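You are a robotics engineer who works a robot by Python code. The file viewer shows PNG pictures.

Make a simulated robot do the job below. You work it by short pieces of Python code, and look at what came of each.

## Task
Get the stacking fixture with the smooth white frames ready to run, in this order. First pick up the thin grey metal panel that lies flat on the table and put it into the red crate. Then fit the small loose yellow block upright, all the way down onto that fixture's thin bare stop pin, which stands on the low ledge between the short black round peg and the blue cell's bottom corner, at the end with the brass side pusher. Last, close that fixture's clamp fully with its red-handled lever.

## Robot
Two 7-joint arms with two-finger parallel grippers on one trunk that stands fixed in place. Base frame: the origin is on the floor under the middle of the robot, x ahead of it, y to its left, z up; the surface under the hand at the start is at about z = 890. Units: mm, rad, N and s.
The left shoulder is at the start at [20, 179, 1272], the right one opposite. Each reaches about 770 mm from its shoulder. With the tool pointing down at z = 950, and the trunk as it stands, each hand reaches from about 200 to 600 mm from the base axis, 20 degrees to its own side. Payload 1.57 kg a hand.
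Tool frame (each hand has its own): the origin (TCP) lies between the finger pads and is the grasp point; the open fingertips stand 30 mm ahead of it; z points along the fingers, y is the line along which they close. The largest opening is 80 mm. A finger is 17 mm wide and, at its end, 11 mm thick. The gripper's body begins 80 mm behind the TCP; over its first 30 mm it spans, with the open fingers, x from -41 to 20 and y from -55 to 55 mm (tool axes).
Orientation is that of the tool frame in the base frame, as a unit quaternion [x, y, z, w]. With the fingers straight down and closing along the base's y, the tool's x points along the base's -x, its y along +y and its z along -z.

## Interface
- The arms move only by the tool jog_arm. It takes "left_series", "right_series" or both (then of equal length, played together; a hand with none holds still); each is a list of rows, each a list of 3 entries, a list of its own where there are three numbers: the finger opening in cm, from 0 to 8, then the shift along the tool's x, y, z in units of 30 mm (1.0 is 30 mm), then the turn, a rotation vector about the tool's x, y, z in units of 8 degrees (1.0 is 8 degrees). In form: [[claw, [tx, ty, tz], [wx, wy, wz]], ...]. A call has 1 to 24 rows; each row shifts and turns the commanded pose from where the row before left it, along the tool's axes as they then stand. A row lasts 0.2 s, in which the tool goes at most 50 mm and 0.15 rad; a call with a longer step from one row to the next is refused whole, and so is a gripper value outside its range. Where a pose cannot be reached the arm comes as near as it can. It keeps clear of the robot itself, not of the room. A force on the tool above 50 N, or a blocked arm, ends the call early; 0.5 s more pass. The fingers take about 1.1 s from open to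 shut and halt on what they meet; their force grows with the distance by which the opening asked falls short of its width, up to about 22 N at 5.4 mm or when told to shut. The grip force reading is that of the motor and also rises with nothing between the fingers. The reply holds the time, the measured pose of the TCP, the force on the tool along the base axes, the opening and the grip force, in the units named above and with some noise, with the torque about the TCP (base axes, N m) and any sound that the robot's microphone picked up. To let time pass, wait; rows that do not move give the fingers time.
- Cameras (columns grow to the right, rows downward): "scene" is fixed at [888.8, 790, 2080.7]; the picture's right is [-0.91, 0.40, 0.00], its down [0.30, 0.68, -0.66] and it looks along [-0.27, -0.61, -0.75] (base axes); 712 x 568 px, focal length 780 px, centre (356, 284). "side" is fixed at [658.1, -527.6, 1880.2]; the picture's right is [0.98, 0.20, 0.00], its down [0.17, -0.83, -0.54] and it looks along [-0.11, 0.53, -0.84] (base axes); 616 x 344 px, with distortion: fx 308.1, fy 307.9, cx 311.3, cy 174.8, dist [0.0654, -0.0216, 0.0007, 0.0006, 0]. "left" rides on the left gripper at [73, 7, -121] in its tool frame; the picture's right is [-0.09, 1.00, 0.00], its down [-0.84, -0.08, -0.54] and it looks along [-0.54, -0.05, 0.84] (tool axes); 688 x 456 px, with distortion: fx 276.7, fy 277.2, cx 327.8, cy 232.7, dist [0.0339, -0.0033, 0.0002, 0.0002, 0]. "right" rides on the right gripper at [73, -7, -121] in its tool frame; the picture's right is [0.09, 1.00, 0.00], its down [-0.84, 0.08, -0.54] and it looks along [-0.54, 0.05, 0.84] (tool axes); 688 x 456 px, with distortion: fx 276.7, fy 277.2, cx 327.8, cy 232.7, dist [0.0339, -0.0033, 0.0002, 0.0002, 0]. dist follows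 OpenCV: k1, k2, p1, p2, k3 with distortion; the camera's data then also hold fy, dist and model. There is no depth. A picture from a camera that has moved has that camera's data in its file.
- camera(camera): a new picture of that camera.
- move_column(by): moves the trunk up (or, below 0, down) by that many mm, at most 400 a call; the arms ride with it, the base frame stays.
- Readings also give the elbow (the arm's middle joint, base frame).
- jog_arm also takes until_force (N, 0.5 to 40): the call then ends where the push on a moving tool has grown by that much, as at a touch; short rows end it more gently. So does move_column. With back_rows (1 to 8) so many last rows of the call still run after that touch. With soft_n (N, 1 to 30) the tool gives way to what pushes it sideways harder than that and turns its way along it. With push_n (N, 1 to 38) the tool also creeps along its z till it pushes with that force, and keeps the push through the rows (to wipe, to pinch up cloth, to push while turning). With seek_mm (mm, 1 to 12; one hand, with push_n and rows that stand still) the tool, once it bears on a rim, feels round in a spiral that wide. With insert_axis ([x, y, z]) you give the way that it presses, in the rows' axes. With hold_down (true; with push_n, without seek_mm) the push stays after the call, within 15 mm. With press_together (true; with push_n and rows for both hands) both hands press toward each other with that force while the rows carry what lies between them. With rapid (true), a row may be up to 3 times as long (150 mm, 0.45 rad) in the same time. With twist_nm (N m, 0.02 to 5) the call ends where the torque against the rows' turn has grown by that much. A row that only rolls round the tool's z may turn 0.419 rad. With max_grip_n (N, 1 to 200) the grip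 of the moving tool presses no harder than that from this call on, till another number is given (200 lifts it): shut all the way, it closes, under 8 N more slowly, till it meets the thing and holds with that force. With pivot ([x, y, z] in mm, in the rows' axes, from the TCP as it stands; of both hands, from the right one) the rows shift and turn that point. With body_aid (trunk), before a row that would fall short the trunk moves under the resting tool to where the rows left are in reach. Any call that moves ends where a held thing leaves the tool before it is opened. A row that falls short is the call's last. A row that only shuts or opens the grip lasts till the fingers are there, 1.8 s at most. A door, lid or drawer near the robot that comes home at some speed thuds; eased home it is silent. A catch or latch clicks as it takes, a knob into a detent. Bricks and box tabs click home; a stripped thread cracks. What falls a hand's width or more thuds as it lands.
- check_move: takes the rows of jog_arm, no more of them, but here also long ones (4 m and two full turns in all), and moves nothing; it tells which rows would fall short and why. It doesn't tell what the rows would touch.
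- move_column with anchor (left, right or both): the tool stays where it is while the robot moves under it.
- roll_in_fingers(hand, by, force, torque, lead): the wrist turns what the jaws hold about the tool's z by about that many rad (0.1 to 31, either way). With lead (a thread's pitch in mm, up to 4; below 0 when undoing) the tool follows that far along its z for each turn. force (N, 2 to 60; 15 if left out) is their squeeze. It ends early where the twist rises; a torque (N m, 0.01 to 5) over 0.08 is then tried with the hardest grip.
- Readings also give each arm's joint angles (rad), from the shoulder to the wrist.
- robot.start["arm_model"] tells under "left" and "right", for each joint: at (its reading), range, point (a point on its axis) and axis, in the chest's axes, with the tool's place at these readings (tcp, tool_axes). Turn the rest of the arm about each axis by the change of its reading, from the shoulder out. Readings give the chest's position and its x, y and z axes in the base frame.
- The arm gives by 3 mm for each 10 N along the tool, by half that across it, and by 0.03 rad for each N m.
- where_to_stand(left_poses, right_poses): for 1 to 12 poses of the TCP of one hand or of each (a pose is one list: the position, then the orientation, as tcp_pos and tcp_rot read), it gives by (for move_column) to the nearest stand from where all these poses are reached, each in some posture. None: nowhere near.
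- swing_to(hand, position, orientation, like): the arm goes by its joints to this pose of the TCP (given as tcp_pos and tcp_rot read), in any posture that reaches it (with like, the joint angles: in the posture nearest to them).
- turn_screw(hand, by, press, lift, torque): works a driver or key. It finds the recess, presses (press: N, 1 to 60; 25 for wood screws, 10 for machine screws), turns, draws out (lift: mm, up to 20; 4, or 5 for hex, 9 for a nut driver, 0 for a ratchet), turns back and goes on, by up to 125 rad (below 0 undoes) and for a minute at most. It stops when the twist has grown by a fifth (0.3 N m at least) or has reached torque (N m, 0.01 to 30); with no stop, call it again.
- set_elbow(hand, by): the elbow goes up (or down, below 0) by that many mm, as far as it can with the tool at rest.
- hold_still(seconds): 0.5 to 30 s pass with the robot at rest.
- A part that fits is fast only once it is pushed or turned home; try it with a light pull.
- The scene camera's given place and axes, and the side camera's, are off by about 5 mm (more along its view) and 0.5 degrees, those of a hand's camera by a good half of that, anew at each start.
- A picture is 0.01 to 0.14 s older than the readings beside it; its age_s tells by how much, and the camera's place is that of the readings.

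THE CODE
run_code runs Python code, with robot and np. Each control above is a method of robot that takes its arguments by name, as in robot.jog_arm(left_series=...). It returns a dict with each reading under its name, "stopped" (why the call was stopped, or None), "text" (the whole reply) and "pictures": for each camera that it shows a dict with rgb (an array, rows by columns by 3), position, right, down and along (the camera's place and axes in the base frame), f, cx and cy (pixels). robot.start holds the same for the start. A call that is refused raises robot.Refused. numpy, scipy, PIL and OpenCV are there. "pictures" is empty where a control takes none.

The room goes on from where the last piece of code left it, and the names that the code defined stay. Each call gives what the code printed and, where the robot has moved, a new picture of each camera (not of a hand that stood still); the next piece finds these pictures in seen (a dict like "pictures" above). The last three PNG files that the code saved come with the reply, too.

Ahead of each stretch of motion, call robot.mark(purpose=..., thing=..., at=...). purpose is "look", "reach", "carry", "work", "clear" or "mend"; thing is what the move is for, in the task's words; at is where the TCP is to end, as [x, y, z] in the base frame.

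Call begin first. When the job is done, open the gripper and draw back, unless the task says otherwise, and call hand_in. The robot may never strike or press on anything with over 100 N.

Request:
begin()

```text
The code runs in /workdir/runs/start0.
t: 0.0
left_tcp_pos: [451.3, 62.9, 1326.7]
left_tcp_rot: [-0.001, 1.0, -0.001, 0.0]
left_contact_force: [-0.3, -0.3, -0.2]
left_wrist_torque: [-0.01, -0.01, 0.0]
left_finger_gap: 79.9
left_gripper_force: 0.1
left_joint angles: [2.077, 0.248, -1.477, 0.99, -1.253, 2.011, -2.302]
left_elbow: [272.6, 221.1, 1414.0]
right_tcp_pos: [339.2, -314.7, 1299.4]
right_tcp_rot: [0.001, 1.0, 0.0, -0.001]
right_contact_force: [-0.6, -0.1, 0.3]
right_wrist_torque: [0.0, -0.02, 0.01]
right_finger_gap: 80.0
right_gripper_force: 0.0
right_joint angles: [-0.195, 2.288, 0.463, 1.66, 2.29, -1.67, 0.37]
right_elbow: [80.4, -391.6, 1464.5]
trunk travel left (down, up): [-326.0, 244.0]
chest position: [0.6, 1.0, 1272.8]
chest axes: [[1.0, 0.0, 0.0], [0.0, 1.0, 0.0], [0.0, 0.0, 1.0]]
at 0 s; pictures: scene, right, left, side
```

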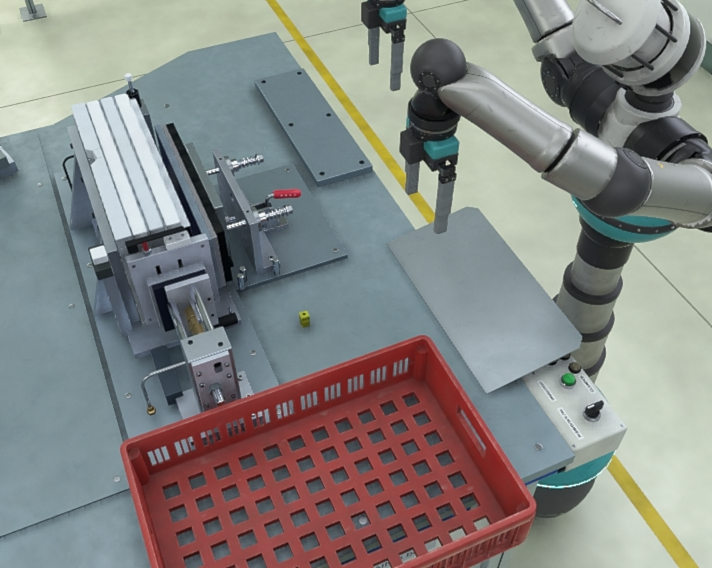

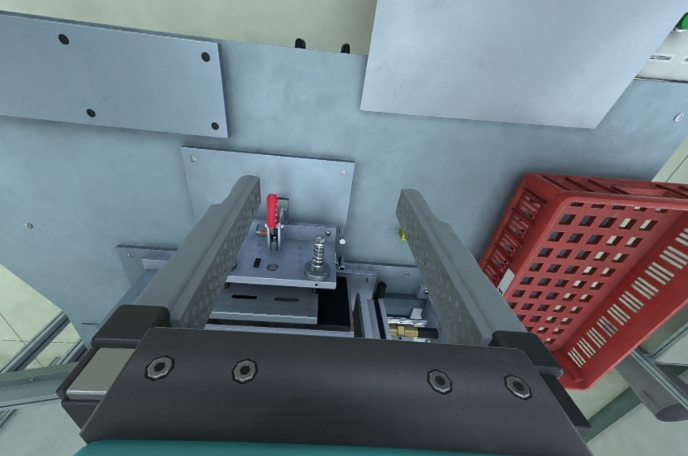

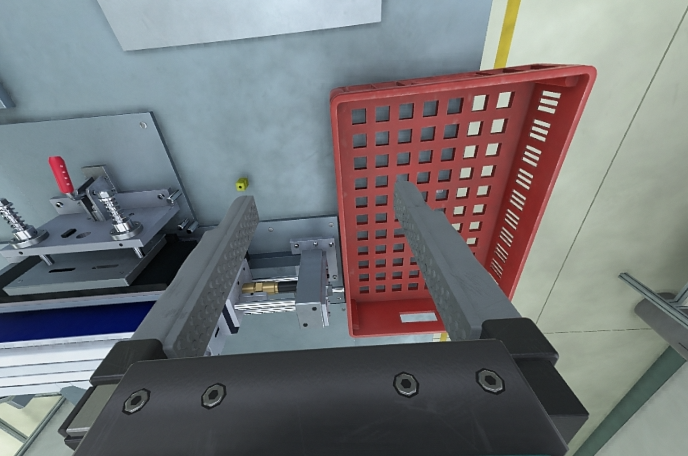

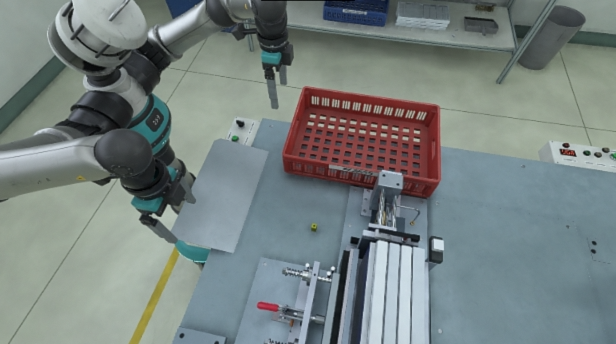

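```python
import cv2, json
from PIL import Image
S=robot.start
print(S.keys())
for k,v in S['pictures'].items():
    print(k,{a:(b if a!='rgb' else b.shape) for a,b in v.items()})
print(S['arm_model'])
def crop(p,box,s,name):
    im=Image.fromarray(p['rgb'] if isinstance(p,dict) else p).crop(box)
    im=im.resize((int(im.width*s),int(im.height*s)),Image.BICUBIC); im.save(name)
P0=S['pictures']
crop(P0['scene'],(50,60,370,440),3.2,'a.png')
crop(P0['side'],(230,160,460,344),5,'b.png')
crop(P0['right'],(170,130,460,350),4,'c.png')
```

```text
dict_keys(['stopped', 'text', 't', 'left_tcp_pos', 'left_tcp_rot', 'left_contact_force', 'left_wrist_torque', 'left_finger_gap', 'left_gripper_force', 'left_joint angles', 'left_elbow', 'right_tcp_pos', 'right_tcp_rot', 'right_contact_force', 'right_wrist_torque', 'right_finger_gap', 'right_gripper_force', 'right_joint angles', 'right_elbow', 'trunk travel left (down, up)', 'chest position', 'chest axes', 'pictures', 'arm_model'])
scene {'position': array([ 888.8,  790. , 2080.7]), 'right': array([-0.9147,  0.4041,  0.    ]), 'down': array([ 0.3019,  0.6833, -0.6647]), 'along': array([-0.2687, -0.608 , -0.7471]), 'f': 780.3, 'cx': 356.0, 'cy': 284.0, 'age_s': 0.048, 'rgb': (568, 712, 3)}
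right {'position': array([ 266.6, -321.4, 1419.8]), 'right': array([-9.090e-02,  9.958e-01,  9.000e-04]), 'down': array([0.8378, 0.076 , 0.5407]), 'along': array([ 0.5384,  0.0499, -0.8412]), 'f': 276.7, 'cx': 327.8, 'cy': 232.7, 'fy': 277.2, 'dist': array([ 0.0339, -0.0033,  0.0002,  0.0002,  0.    ]), 'model': 'radial', 'age_s': 0.044, 'rgb': (456, 688, 3)}
left {'position': array([ 379.4,   70. , 1449.7]), 'right': array([ 8.99e-02,  9.96e-01, -6.00e-04]), 'down': array([ 0.8366, -0.0752,  0.5427]), 'along': array([ 0.5404, -0.0492, -0.8399]), 'f': 276.7, 'cx': 327.8, 'cy': 232.7, 'fy': 277.2, 'dist': array([ 0.0339, -0.0033,  0.0002,  0.0002,  0.    ]), 'model': 'radial', 'age_s': 0.045, 'rgb': (456, 688, 3)}
side {'position': array([ 658.1, -527.6, 1880.2]), 'right': array([0.979 , 0.2041, 0.    ]), 'down': array([ 0.1721, -0.8255, -0.5375]), 'along': array([-0.1097,  0.5261, -0.8433]), 'f': 308.1, 'cx': 311.3, 'cy': 174.8, 'fy': 307.9, 'dist': array([ 0.0654, -0.0216,  0.0007,  0.0006,  0.    ]), 'model': 'radial', 'age_s': 0.048, 'rgb': (344, 616, 3)}
{'left': {'at': [2.07747, 0.24819, -1.47707, 0.99047, -1.25227, 2.00992, -2.30244], 'range': [[-1.15192, 2.96706], [-0.40143, 2.56563], [-2.56563, 2.56563], [0.03491, 2.51327], [-2.86234, 2.86234], [-2.00713, 2.00713], [-3.00197, 3.00197]], 'point': [[20.0, 113.2, 0.0], [20.0, 179.2, 0.0], [94.0, 200.7, 41.1], [271.6, 223.4, 142.6], [341.1, 186.4, 187.3], [451.8, 63.5, 265.0], [451.9, 63.4, 210.0]], 'axis': [[0.0, -1.0, 0.0], [-0.4852, 0.0, 0.8744], [-0.8476, -0.2456, -0.4703], [0.5032, -0.0907, -0.8594], [-0.6056, 0.6724, -0.4255], [0.743, 0.6693, 0.0], [-0.0003, 0.0003, 1.0]], 'slides': [False, False, False, False, False, False, False], 'tcp': [451.9, 63.4, 55.0], 'tool_axes': [[-1.0, -0.0015, -0.0003], [-0.0015, 1.0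, -0.0003], [0.0003, -0.0003, -1.0]]}, 'right': {'at': [-0.19478, 2.28725, 0.46216, 1.65981, 2.29005, -1.66958, 0.36984], 'range': [[-1.15192, 2.96706], [-0.40143, 2.56563], [-2.56563, 2.56563], [0.03491, 2.51327], [-2.86234, 2.86234], [-2.00713, 2.00713], [-3.00197, 3.00197]], 'point': [[20.0, -113.2, 0.0], [20.0, -179.2, 0.0], [31.1, -245.1, 56.3], [83.7, -390.5, 192.1], [169.5, -380.2, 219.1], [339.2, -314.6, 237.2], [339.2, -314.6, 182.2]], 'axis': [[0.0, -1.0, 0.0], [-0.9811, 0.0, 0.1936], [0.1271, -0.7541, 0.6443], [-0.3069, 0.5878, 0.7485], [0.9282, 0.3588, 0.0988], [0.3605, -0.9328, 0.0002], [0.0002, -0.0002, -1.0]], 'slides': [False, False, False, False, False, False, False], 'tcp': [339.2, -314.7, 27.2], 'tool_axes': [[-1.0, 0.001, -0.0002], [0.001, 1.0, -0.0002], [0.0002, -0.0002, -1.0]]}}
at 0 s; pictures: a.png, b.png, c.png
```

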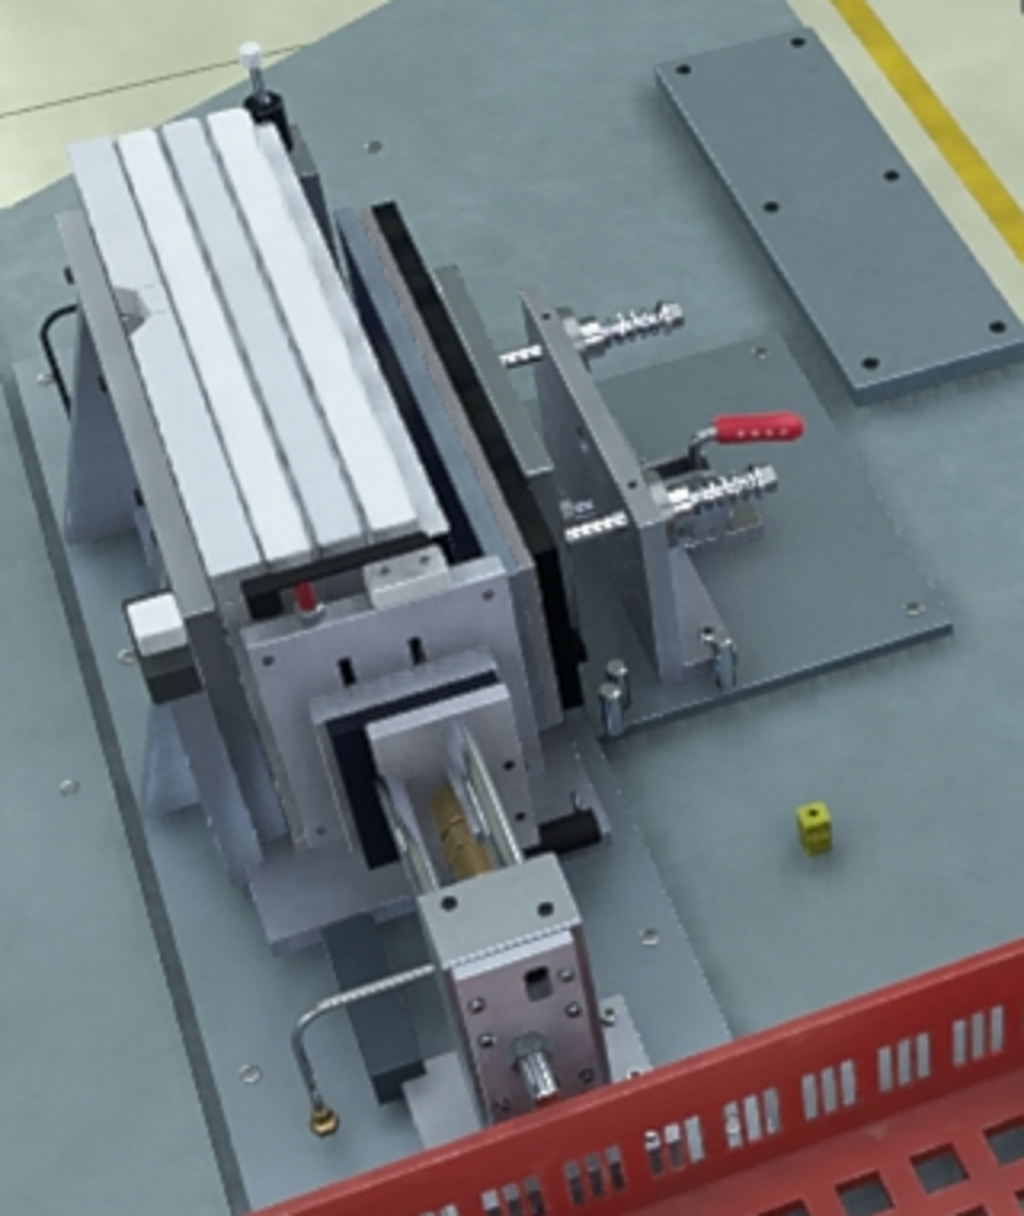

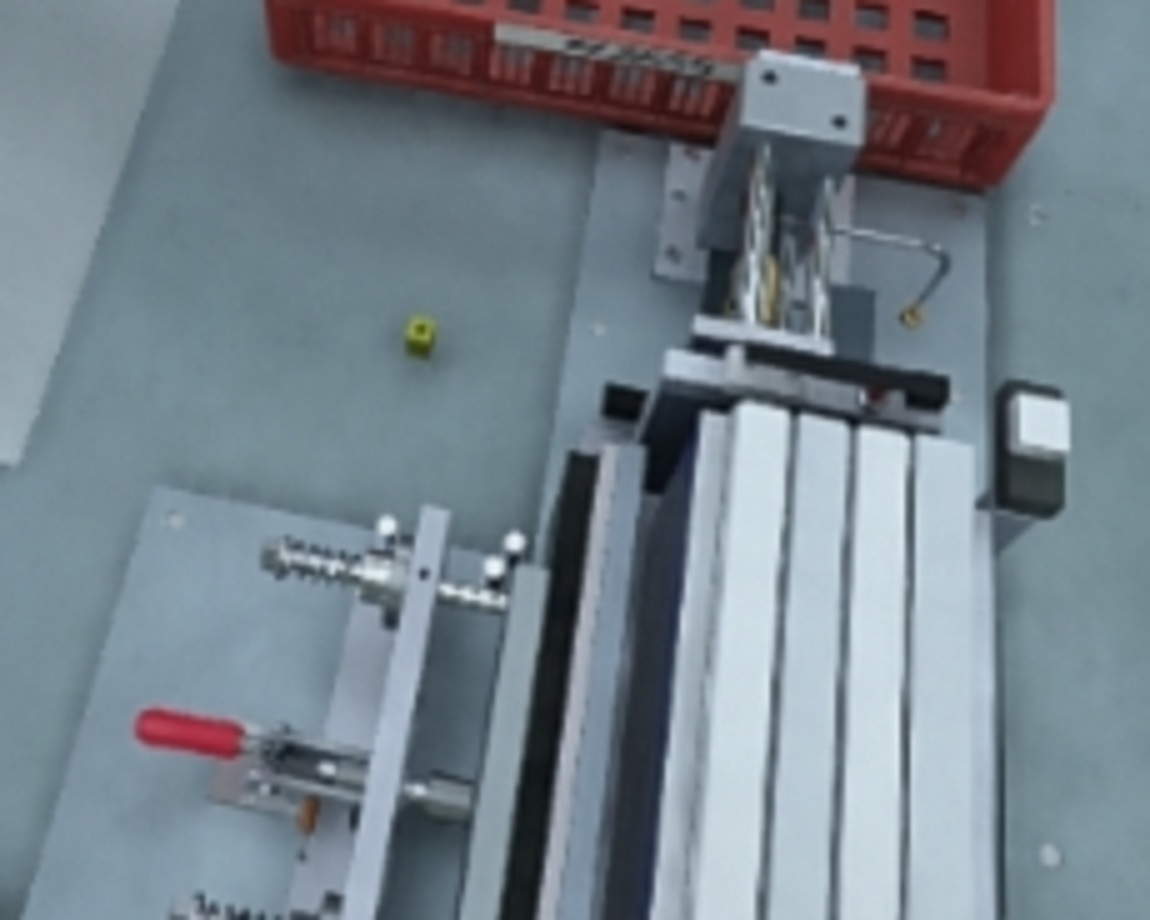

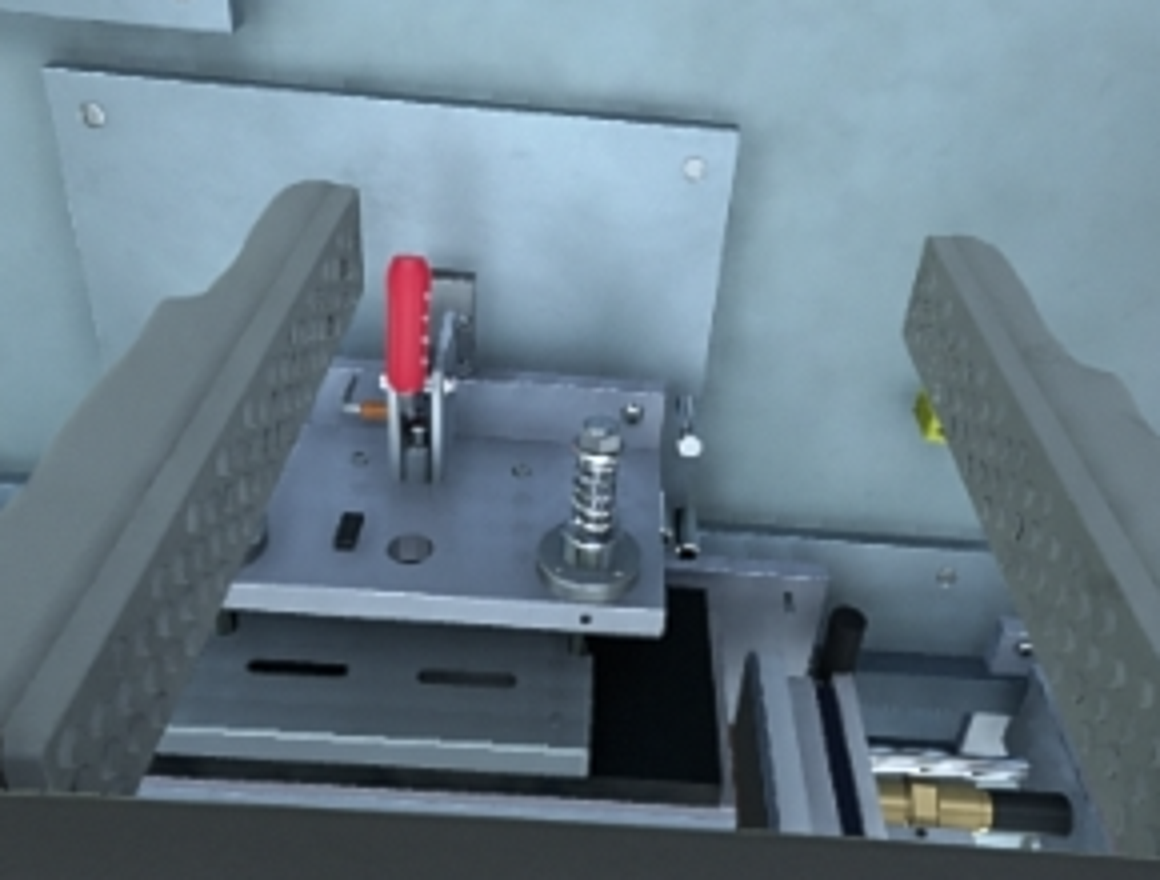

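```python
from scipy.spatial.transform import Rotation as Rot
np.set_printoptions(precision=1,suppress=True)
def Kd(p):
    K=np.array([[p['f'],0,p['cx']],[0,p.get('fy',p['f']),p['cy']],[0,0,1.]])
    return K,np.array(p.get('dist',np.zeros(5)),float)
def Rc(p):
    M=np.stack([p['right'],p['down'],p['along']],1).astype(float)
    u,s,vt=np.linalg.svd(M); return u@vt
def ray(p,uv):
    K,d=Kd(p)
    n=cv2.undistortPoints(np.array([[uv]],float),K,d)[0,0]
    v=Rc(p)@np.array([n[0],n[1],1]); return np.array(p['position'],float),v/np.linalg.norm(v)
def onz(p,uv,z):
    o,v=ray(p,uv); return o+v*(z-o[2])/v[2]
def proj(p,X):
    K,d=Kd(p); X=np.atleast_2d(np.array(X,float))
    c=(X-p['position'])@Rc(p)
    return cv2.projectPoints(c,np.zeros(3),np.zeros(3),K,d)[0][:,0].squeeze()
def tri(*obs):
    A=np.zeros((3,3));b=np.zeros(3);rs=[]
    for p,uv in obs:
        o,v=ray(p,uv);M=np.eye(3)-np.outer(v,v);A+=M;b+=M@o;rs.append((o,M))
    X=np.linalg.solve(A,b)
    return X,[round(float(np.linalg.norm(M@(X-o))),1) for o,M in rs]
def avg(cam,n=8):
    ps=[robot.camera(camera=cam)['pictures'][cam] for i in range(n)]
    p=dict(ps[0]);p['rgb']=np.mean([q['rgb'].astype(float) for q in ps],0).round().astype(np.uint8)
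    for k in ['position','right','down','along']: p[k]=np.mean([q[k] for q in ps],0)
    return p
def gcrop(p,box,s,name,step=10,gain=1.0):
    from PIL import ImageDraw
    a=p['rgb']
    if gain!=1: a=np.clip(255*(a/255.)**gain,0,255).astype(np.uint8)
    im=Image.fromarray(a).crop(box)
    im=im.resize((int(im.width*s),int(im.height*s)),Image.BICUBIC)
    d=ImageDraw.Draw(im)
    for x in range((box[0]//step+1)*step,box[2],step):
        X=(x+0.5-box[0])*s; d.line([(X,0),(X,8)],fill=(255,255,0)); d.text((X-8,9),str(x),fill=(255,255,0))
    for y in range((box[1]//step+1)*step,box[3],step):
        Y=(y+0.5-box[1])*s; d.line([(0,Y),(8,Y)],fill=(255,255,0)); d.text((10,Y-5),str(y),fill=(255,255,0))
    im.save(name)
A0={c:avg(c) for c in ['scene','side','left','right']}
sc,sd,L,R=A0['scene'],A0['side'],A0['left'],A0['right']
print('block',tri((sc,(304,314)),(sd,(313.6,225.2)),(L,(241,186))))
print('pin',tri((sc,(230,312)),(R,(366.7,278))))
print('panel c1',tri((sc,(388,243)),(sd,(234,252)),(L,(124,51)),(R,(360,110))))
print('panel c2',tri((sc,(488,393)),(sd,(268,151)),(L,(381,22)),(R,(594,128))))
crop(sc,(370,180,650,480),4,'a.png')
crop(sd,(150,100,310,280),6,'b.png')
crop(L,(0,0,688,456),2,'c.png')
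```

```text
block (array([ 588.6, -124.9,  922.4]), [6.1, 7.0, 2.3])
pin (array([ 718.6, -187.9,  912.4]), [5.4, 5.4])
panel c1 (array([ 348.6, -258. ,  896.5]), [5.0, 3.7, 6.4, 4.6])
panel c2 (array([344.4, 160. , 893.1]), [5.0, 6.7, 5.9, 3.6])
at 0 s; pictures: a.png, b.png, c.png
```

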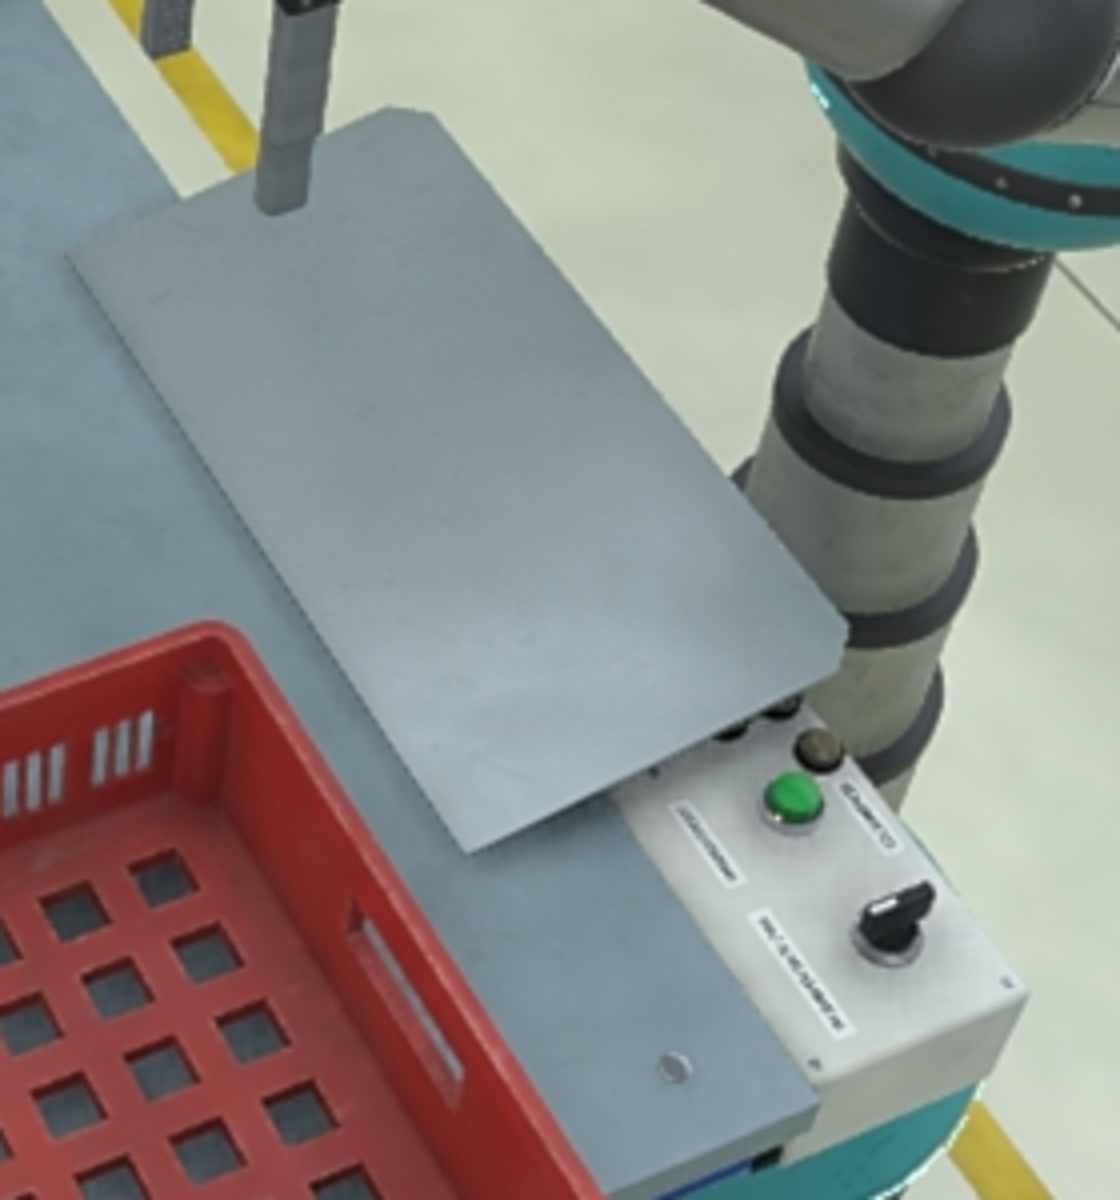

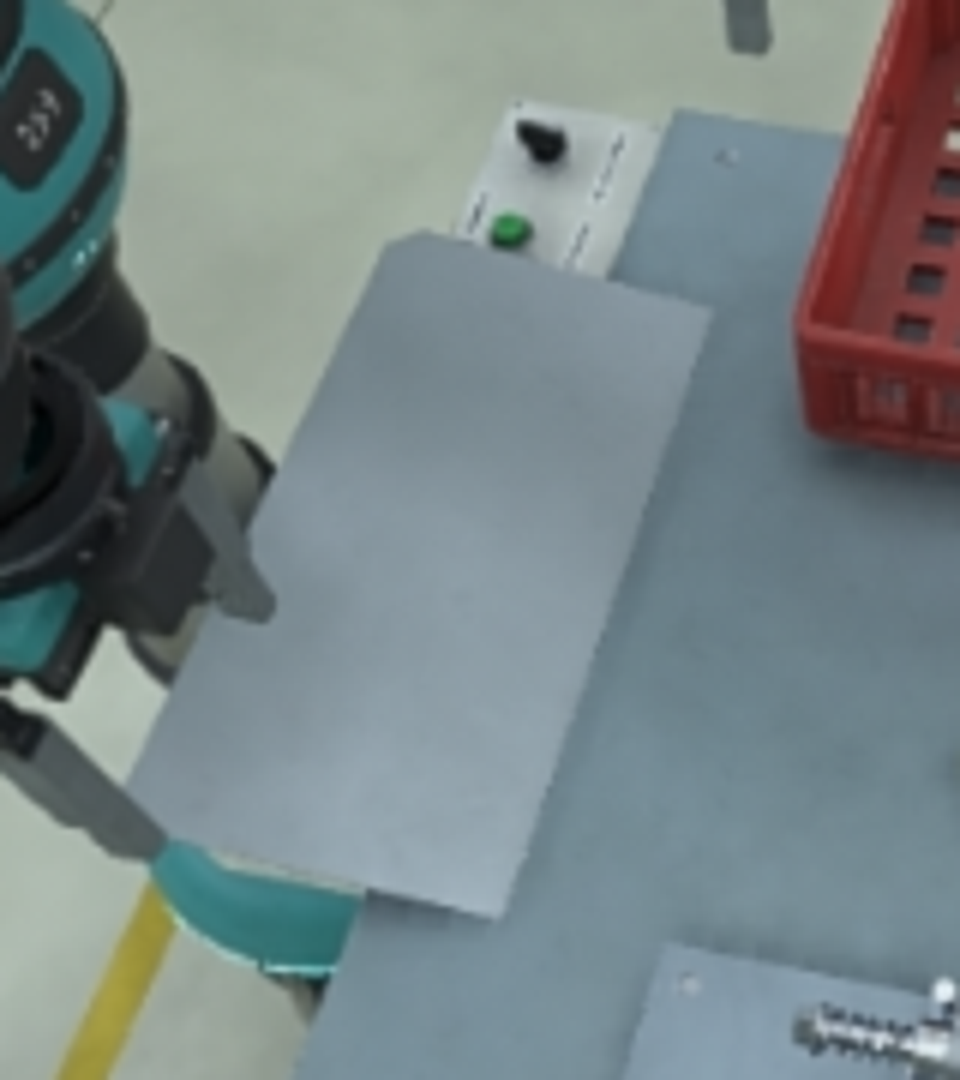

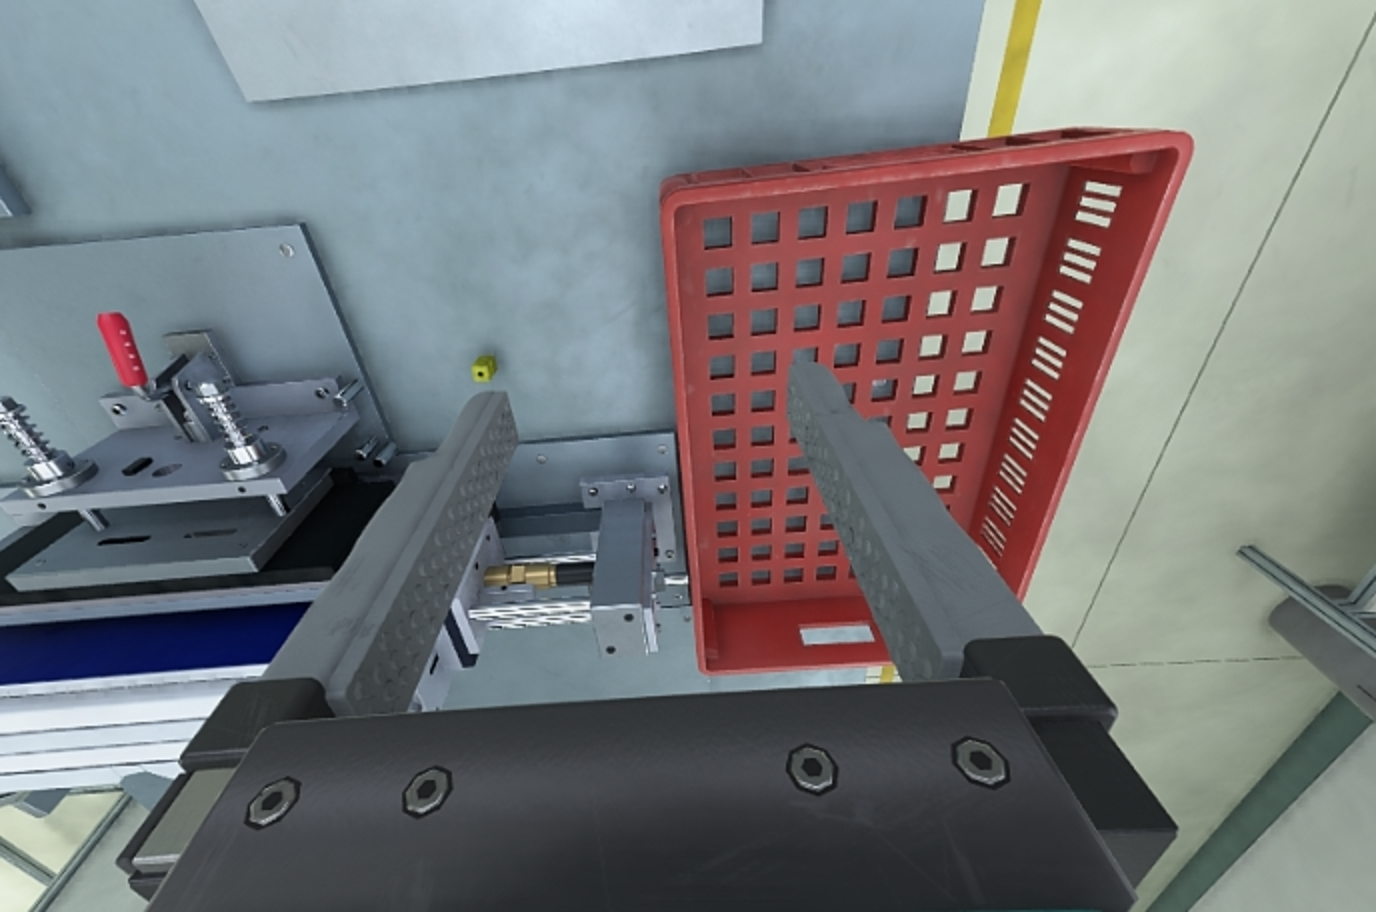

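```python
for nm,uv in dict(c1=(386,244),c2=(487,393),c3a=(580,346),c3b=(582,336),c4a=(477,208),c4b=(466,206),te1=(415,230),te2=(521,378),te3=(574,455)).items():
    print(nm,onz(sc,uv,893))
for nm,uv in dict(c1=(233,253),c2=(268,151),c3a=(220,138),c3b=(214,140),te1=(210,248),te2=(251,146),te3=(262,118)).items():
    print(nm,onz(sd,uv,893))
gcrop(R,(0,0,688,456),2,'a.png',20)
gcrop(sc,(0,0,712,568),2,'b.png',20)
gcrop(sd,(150,70,480,344),4,'c.png',20)
```

```text
c1 [ 356.9 -255.3  893. ]
c2 [351.4 161.2 893. ]
c3a [135.6 140.1 893. ]
c3b [118.2 121.5 893. ]
c4a [ 123.1 -275.1  893. ]
c4b [ 142.3 -290.8  893. ]
te1 [ 281.1 -268.4  893. ]
te2 [277.5 157.9 893. ]
te3 [279.4 330.5 893. ]
c1 [ 342.1 -258.5  893. ]
c2 [337.5 163.4 893. ]
c3a [127.9 187.  893. ]
c3b [108.  172.1 893. ]
te1 [ 263.1 -257.4  893. ]
te2 [263.7 173.6 893. ]
te3 [263.6 328.3 893. ]
at 0 s; pictures: a.png, b.png, c.png
```

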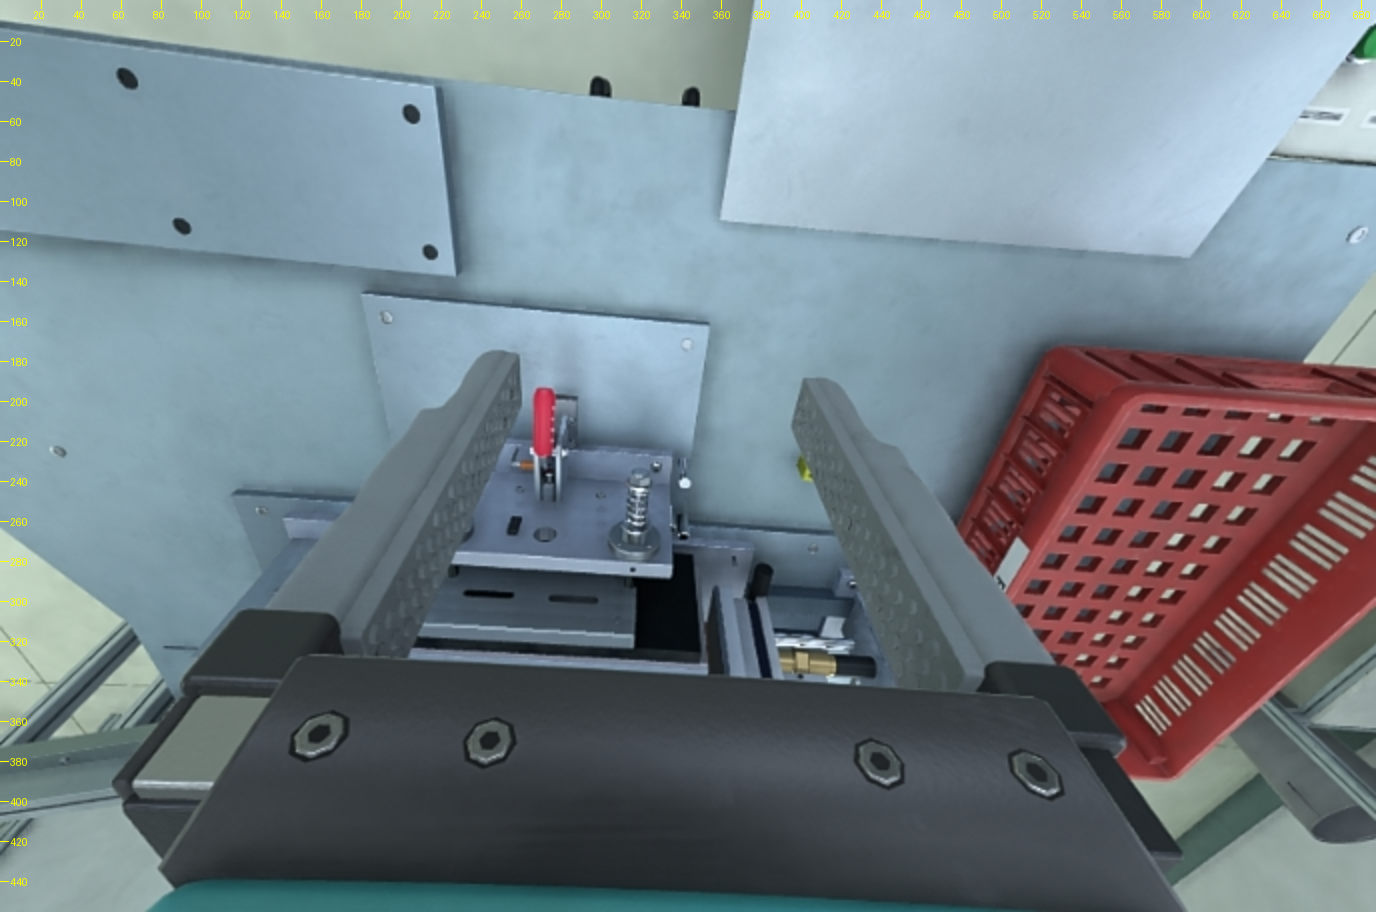

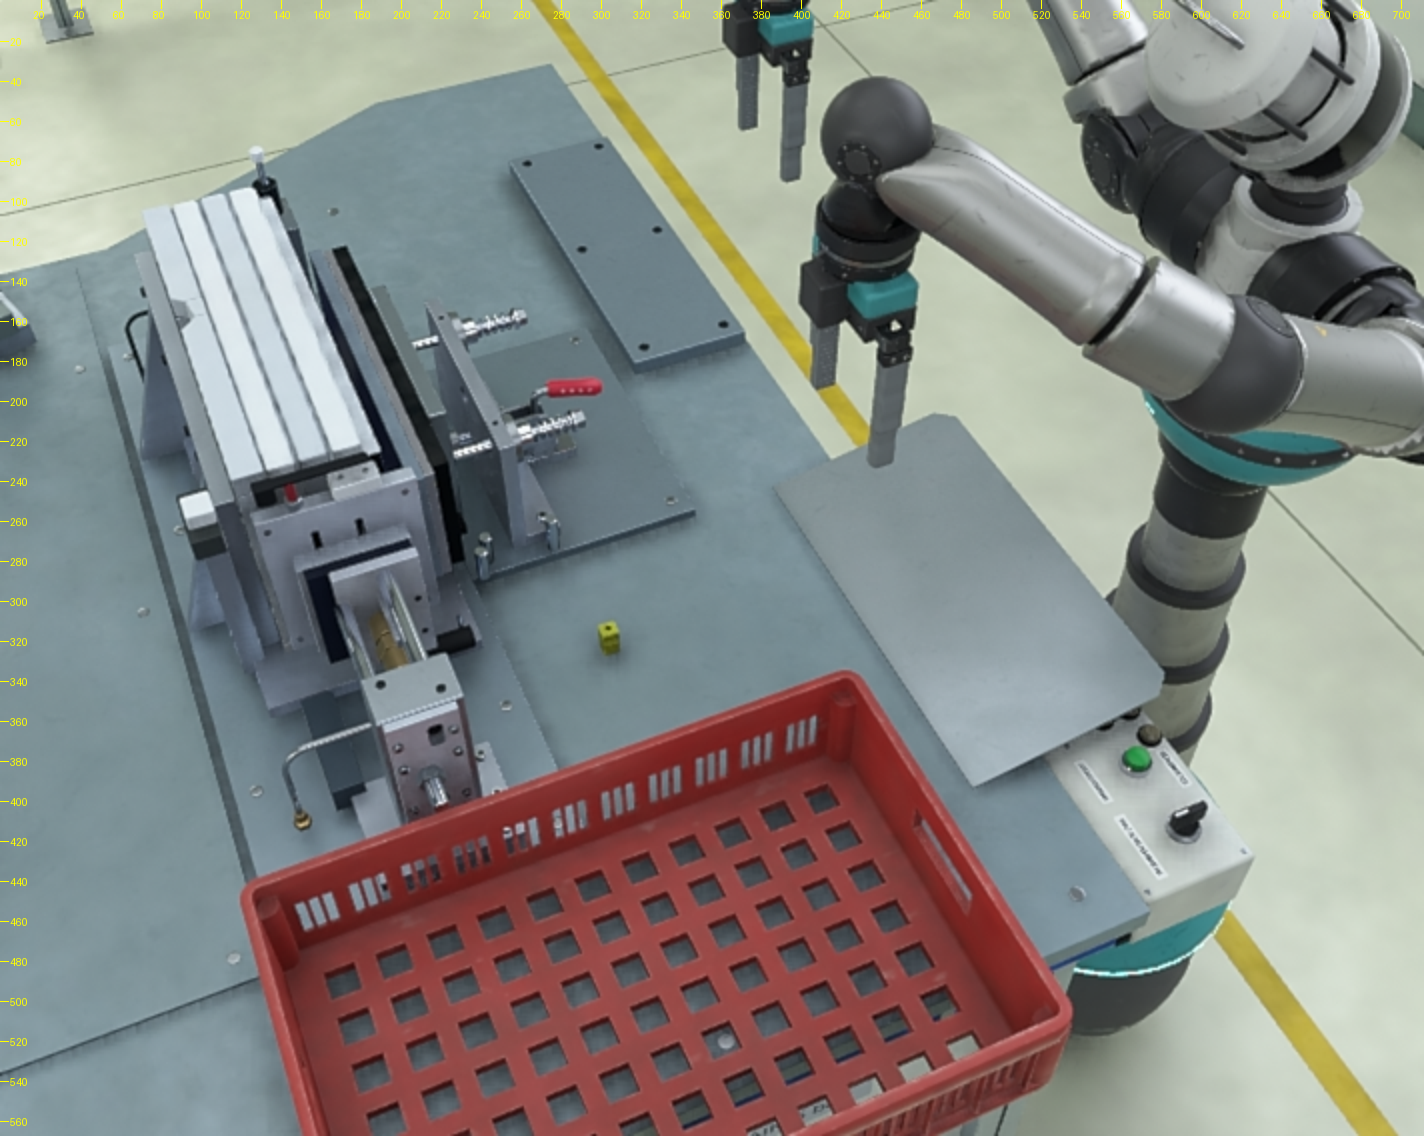

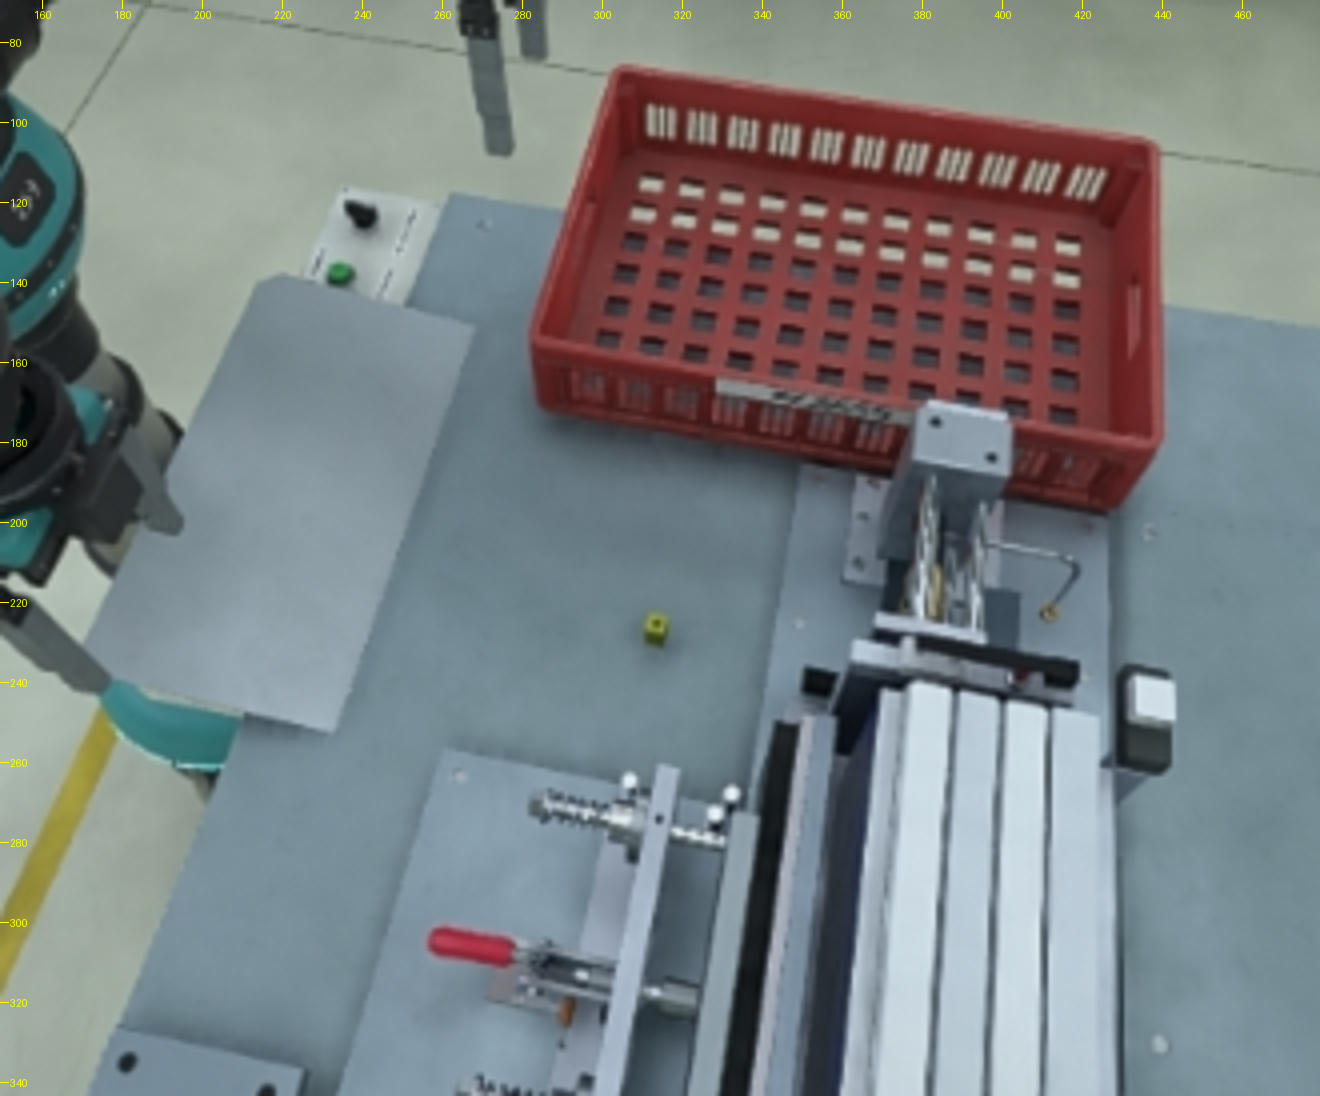

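```python
from scipy.optimize import least_squares
def blob(p,uv,r=4,sign=-1):
    g=p['rgb'].astype(float).mean(2);u,v=uv
    for it in range(4):
        ys,xs=np.mgrid[0:g.shape[0],0:g.shape[1]]
        d=np.hypot(xs-u,ys-v);ring=(d>r)&(d<r+1.5);bg=np.median(g[ring])
        w=np.clip(sign*(g-bg),0,None)*(d<=r);w=np.clip(w-0.2*w.max(),0,None)
        u,v=(w*xs).sum()/w.sum(),(w*ys).sum()/w.sum()
    return (u,v)
cams=dict(sc=sc,sd=sd,L=L,R=R)
OBS={
'hA':dict(R=blob(R,(205,56),7),sc=blob(sc,(361,161.5),4),sd=blob(sd,(181.3,335),4)),
'hB':dict(R=blob(R,(214.5,125.5),6),sc=blob(sc,(321.5,173),4)),
'hC':dict(R=blob(R,(62.5,38.5),8),sc=blob(sc,(328,114.3),4)),
'hD':dict(R=blob(R,(90,112.5),7),sc=blob(sc,(290.5,124),4)),
's1':dict(R=(193,158),sc=(287,169.5)),
's2':dict(R=(342.7,171.5),sc=(335,249.7),sd=(264.3,263.3),L=(142.5,124)),
's3':dict(R=(678,116.5),sc=(538,446.2),sd=(270.5,125.3)),
's4':dict(R=(28.5,225),sc=(166,105.2)),
's5':dict(R=(405.8,274),sc=(252.6,352),sd=(349.3,225),L=(270,228.5)),
'ph':dict(R=(315.7,284.2),sc=(247,210.8),sd=(314.3,274),L=(120,244)),
'p1':dict(sc=blob(sc,(220,343.5),4),sd=blob(sd,(383.3,174.8),3),L=blob(L,(313.5,308),3.5)),
'p2':dict(sc=blob(sc,(189.5,341.5),4),sd=blob(sd,(397.3,183.8),3),L=blob(L,(304.5,324.5),3.5)),
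'c1':dict(sc=(386,243.5),sd=(232.8,252.5),L=(123.5,50),R=(360,109)),
'c2':dict(sc=(487,393),sd=(268.3,151),L=(380.5,21),R=(594,128)),
'c3a':dict(sc=(579.5,346.3),sd=(219.8,138)),
'c3b':dict(sc=(582,335.8),sd=(213.7,140)),
'blk':dict(sc=(303.8,313.5),sd=(313.7,225.2),L=(239.8,186.3)),
'tc':dict(sc=(574,455.5),sd=(262.2,117.8)),
'grn':dict(sc=(568,378.5),sd=(234.5,137.6)),
}
def adj(p,x):
    q=dict(p);M=Rot.from_rotvec(x[3:]).as_matrix()@Rc(p)
    q['position']=p['position']+x[:3];q['right'],q['down'],q['along']=M.T;return q
cn=list(cams);pn=list(OBS)
X0=np.array([tri(*[(cams[c],uv) for c,uv in OBS[n].items()])[0] for n in pn])
sig=dict(sc=(5,.009),sd=(5,.009),L=(3,.005),R=(3,.005))
def res(x):
    r=[];C={c:adj(cams[c],x[6*i:6*i+6]) for i,c in enumerate(cn)};X=x[24:].reshape(-1,3)
    for i,c in enumerate(cn): r+=list(x[6*i:6*i+3]/sig[c][0])+list(x[6*i+3:6*i+6]/sig[c][1])
    for n,Xp in zip(pn,X):
        for c,uv in OBS[n].items(): r+=list((proj(C[c],Xp)-uv)/0.4)
    return np.array(r)
sol=least_squares(res,np.r_[np.zeros(24),X0.ravel()],x_scale=np.r_[np.tile([1,1,1,.002,.002,.002],4),np.ones(X0.size)])
C={c:adj(cams[c],sol.x[6*i:6*i+6]) for i,c in enumerate(cn)}
CORR={c:sol.x[6*i:6*i+6] for i,c in enumerate(cn)}
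for c in cn: print(c,CORR[c][:3],np.degrees(CORR[c][3:]).round(2).tolist())
for n,Xp in zip(pn,sol.x[24:].reshape(-1,3)): print(n,Xp,{c:np.round(proj(C[c],Xp)-uv,1).tolist() for c,uv in OBS[n].items()})
```

```text
sc [-1.6  1.2 -3.1] [-0.11, 0.24, -0.06]
sd [-0.3 -0.9  1.5] [-0.1, -0.32, -0.06]
L [-2.   1.5 -1. ] [0.33, 0.09, -0.11]
R [ 2.7 -1.6  1.5] [0.03, -0.08, -0.13]
hA [ 293.5 -510.   909.4] {'R': [-0.1, -0.0], 'sc': [-0.1, 0.1], 'sd': [0.0, -0.1]}
hB [ 393.9 -509.6  909.8] {'R': [0.1, -0.1], 'sc': [-0.1, -0.1]}
hC [ 293.4 -712.7  909.1] {'R': [0.1, -0.1], 'sc': [-0.2, -0.1]}
hD [ 393.6 -712.   909.6] {'R': [0.1, -0.1], 'sc': [-0.1, -0.1]}
s1 [ 458.9 -561.1  902. ] {'R': [-0.2, 0.2], 'sc': [0.3, 0.2]}
s2 [ 458.5 -276.   902.7] {'R': [0.1, -0.0], 'sc': [0.1, 0.0], 'sd': [-0.1, 0.2], 'L': [-0.0, 0.1]}
s3 [318.1 290.5 892.2] {'R': [0.0, 0.2], 'sc': [0.3, -0.1], 'sd': [0.1, 0.5]}
s4 [ 649.2 -943.6  887.7] {'R': [-0.0, 0.0], 'sc': [0.0, 0.0]}
s5 [704.2 -91.1 902.7] {'R': [0.1, -0.4], 'sc': [0.0, 0.1], 'sd': [-0.0, -0.2], 'L': [-0.2, 0.4]}
ph [ 625.3 -313.1 1044.7] {'R': [0.0, 0.1], 'sc': [0.2, -0.1], 'sd': [-0.1, 0.3], 'L': [0.2, 0.1]}
p1 [ 775.    10.3 1086.7] {'sc': [0.0, 0.0], 'sd': [0.1, -0.1], 'L': [-0.1, -0.0]}
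p2 [ 818.   -12.7 1086.8] {'sc': [-0.1, -0.0], 'sd': [0.1, -0.2], 'L': [-0.1, -0.1]}
c1 [ 347.2 -259.1  892.6] {'sc': [0.2, -0.3], 'sd': [0.2, -0.1], 'L': [0.2, -0.3], 'R': [-0.3, 0.3]}
c2 [345.3 160.7 893.8] {'sc': [-0.5, 0.1], 'sd': [0.1, -0.2], 'L': [-0.0, -0.2], 'R': [0.1, -0.1]}
c3a [151.4 158.5 927.7] {'sc': [-0.1, 0.1], 'sd': [-0.3, -0.2]}
c3b [134.6 141.5 930.8] {'sc': [-0.0, 0.0], 'sd': [-0.1, -0.1]}
blk [ 587.  -125.2  921.2] {'sc': [0.0, 0.1], 'sd': [-0.1, -0.0], 'L': [-0.0, 0.1]}
tc [270.2 329.  888.5] {'sc': [0.1, -0.0], 'sd': [0.2, 0.1]}
grn [193.4 194.8 896.6] {'sc': [-0.0, 0.0], 'sd': [-0.0, -0.0]}
at 0 s; pictures: none, as the robot has not moved
```

```python
crop(sd,(0,0,616,344),2.5,'a.png')
crop(sc,(230,40,400,210),7,'b.png')
crop(R,(0,0,380,160),4,'c.png')
```

```text
at 0 s; pictures: a.png, b.png, c.png
```

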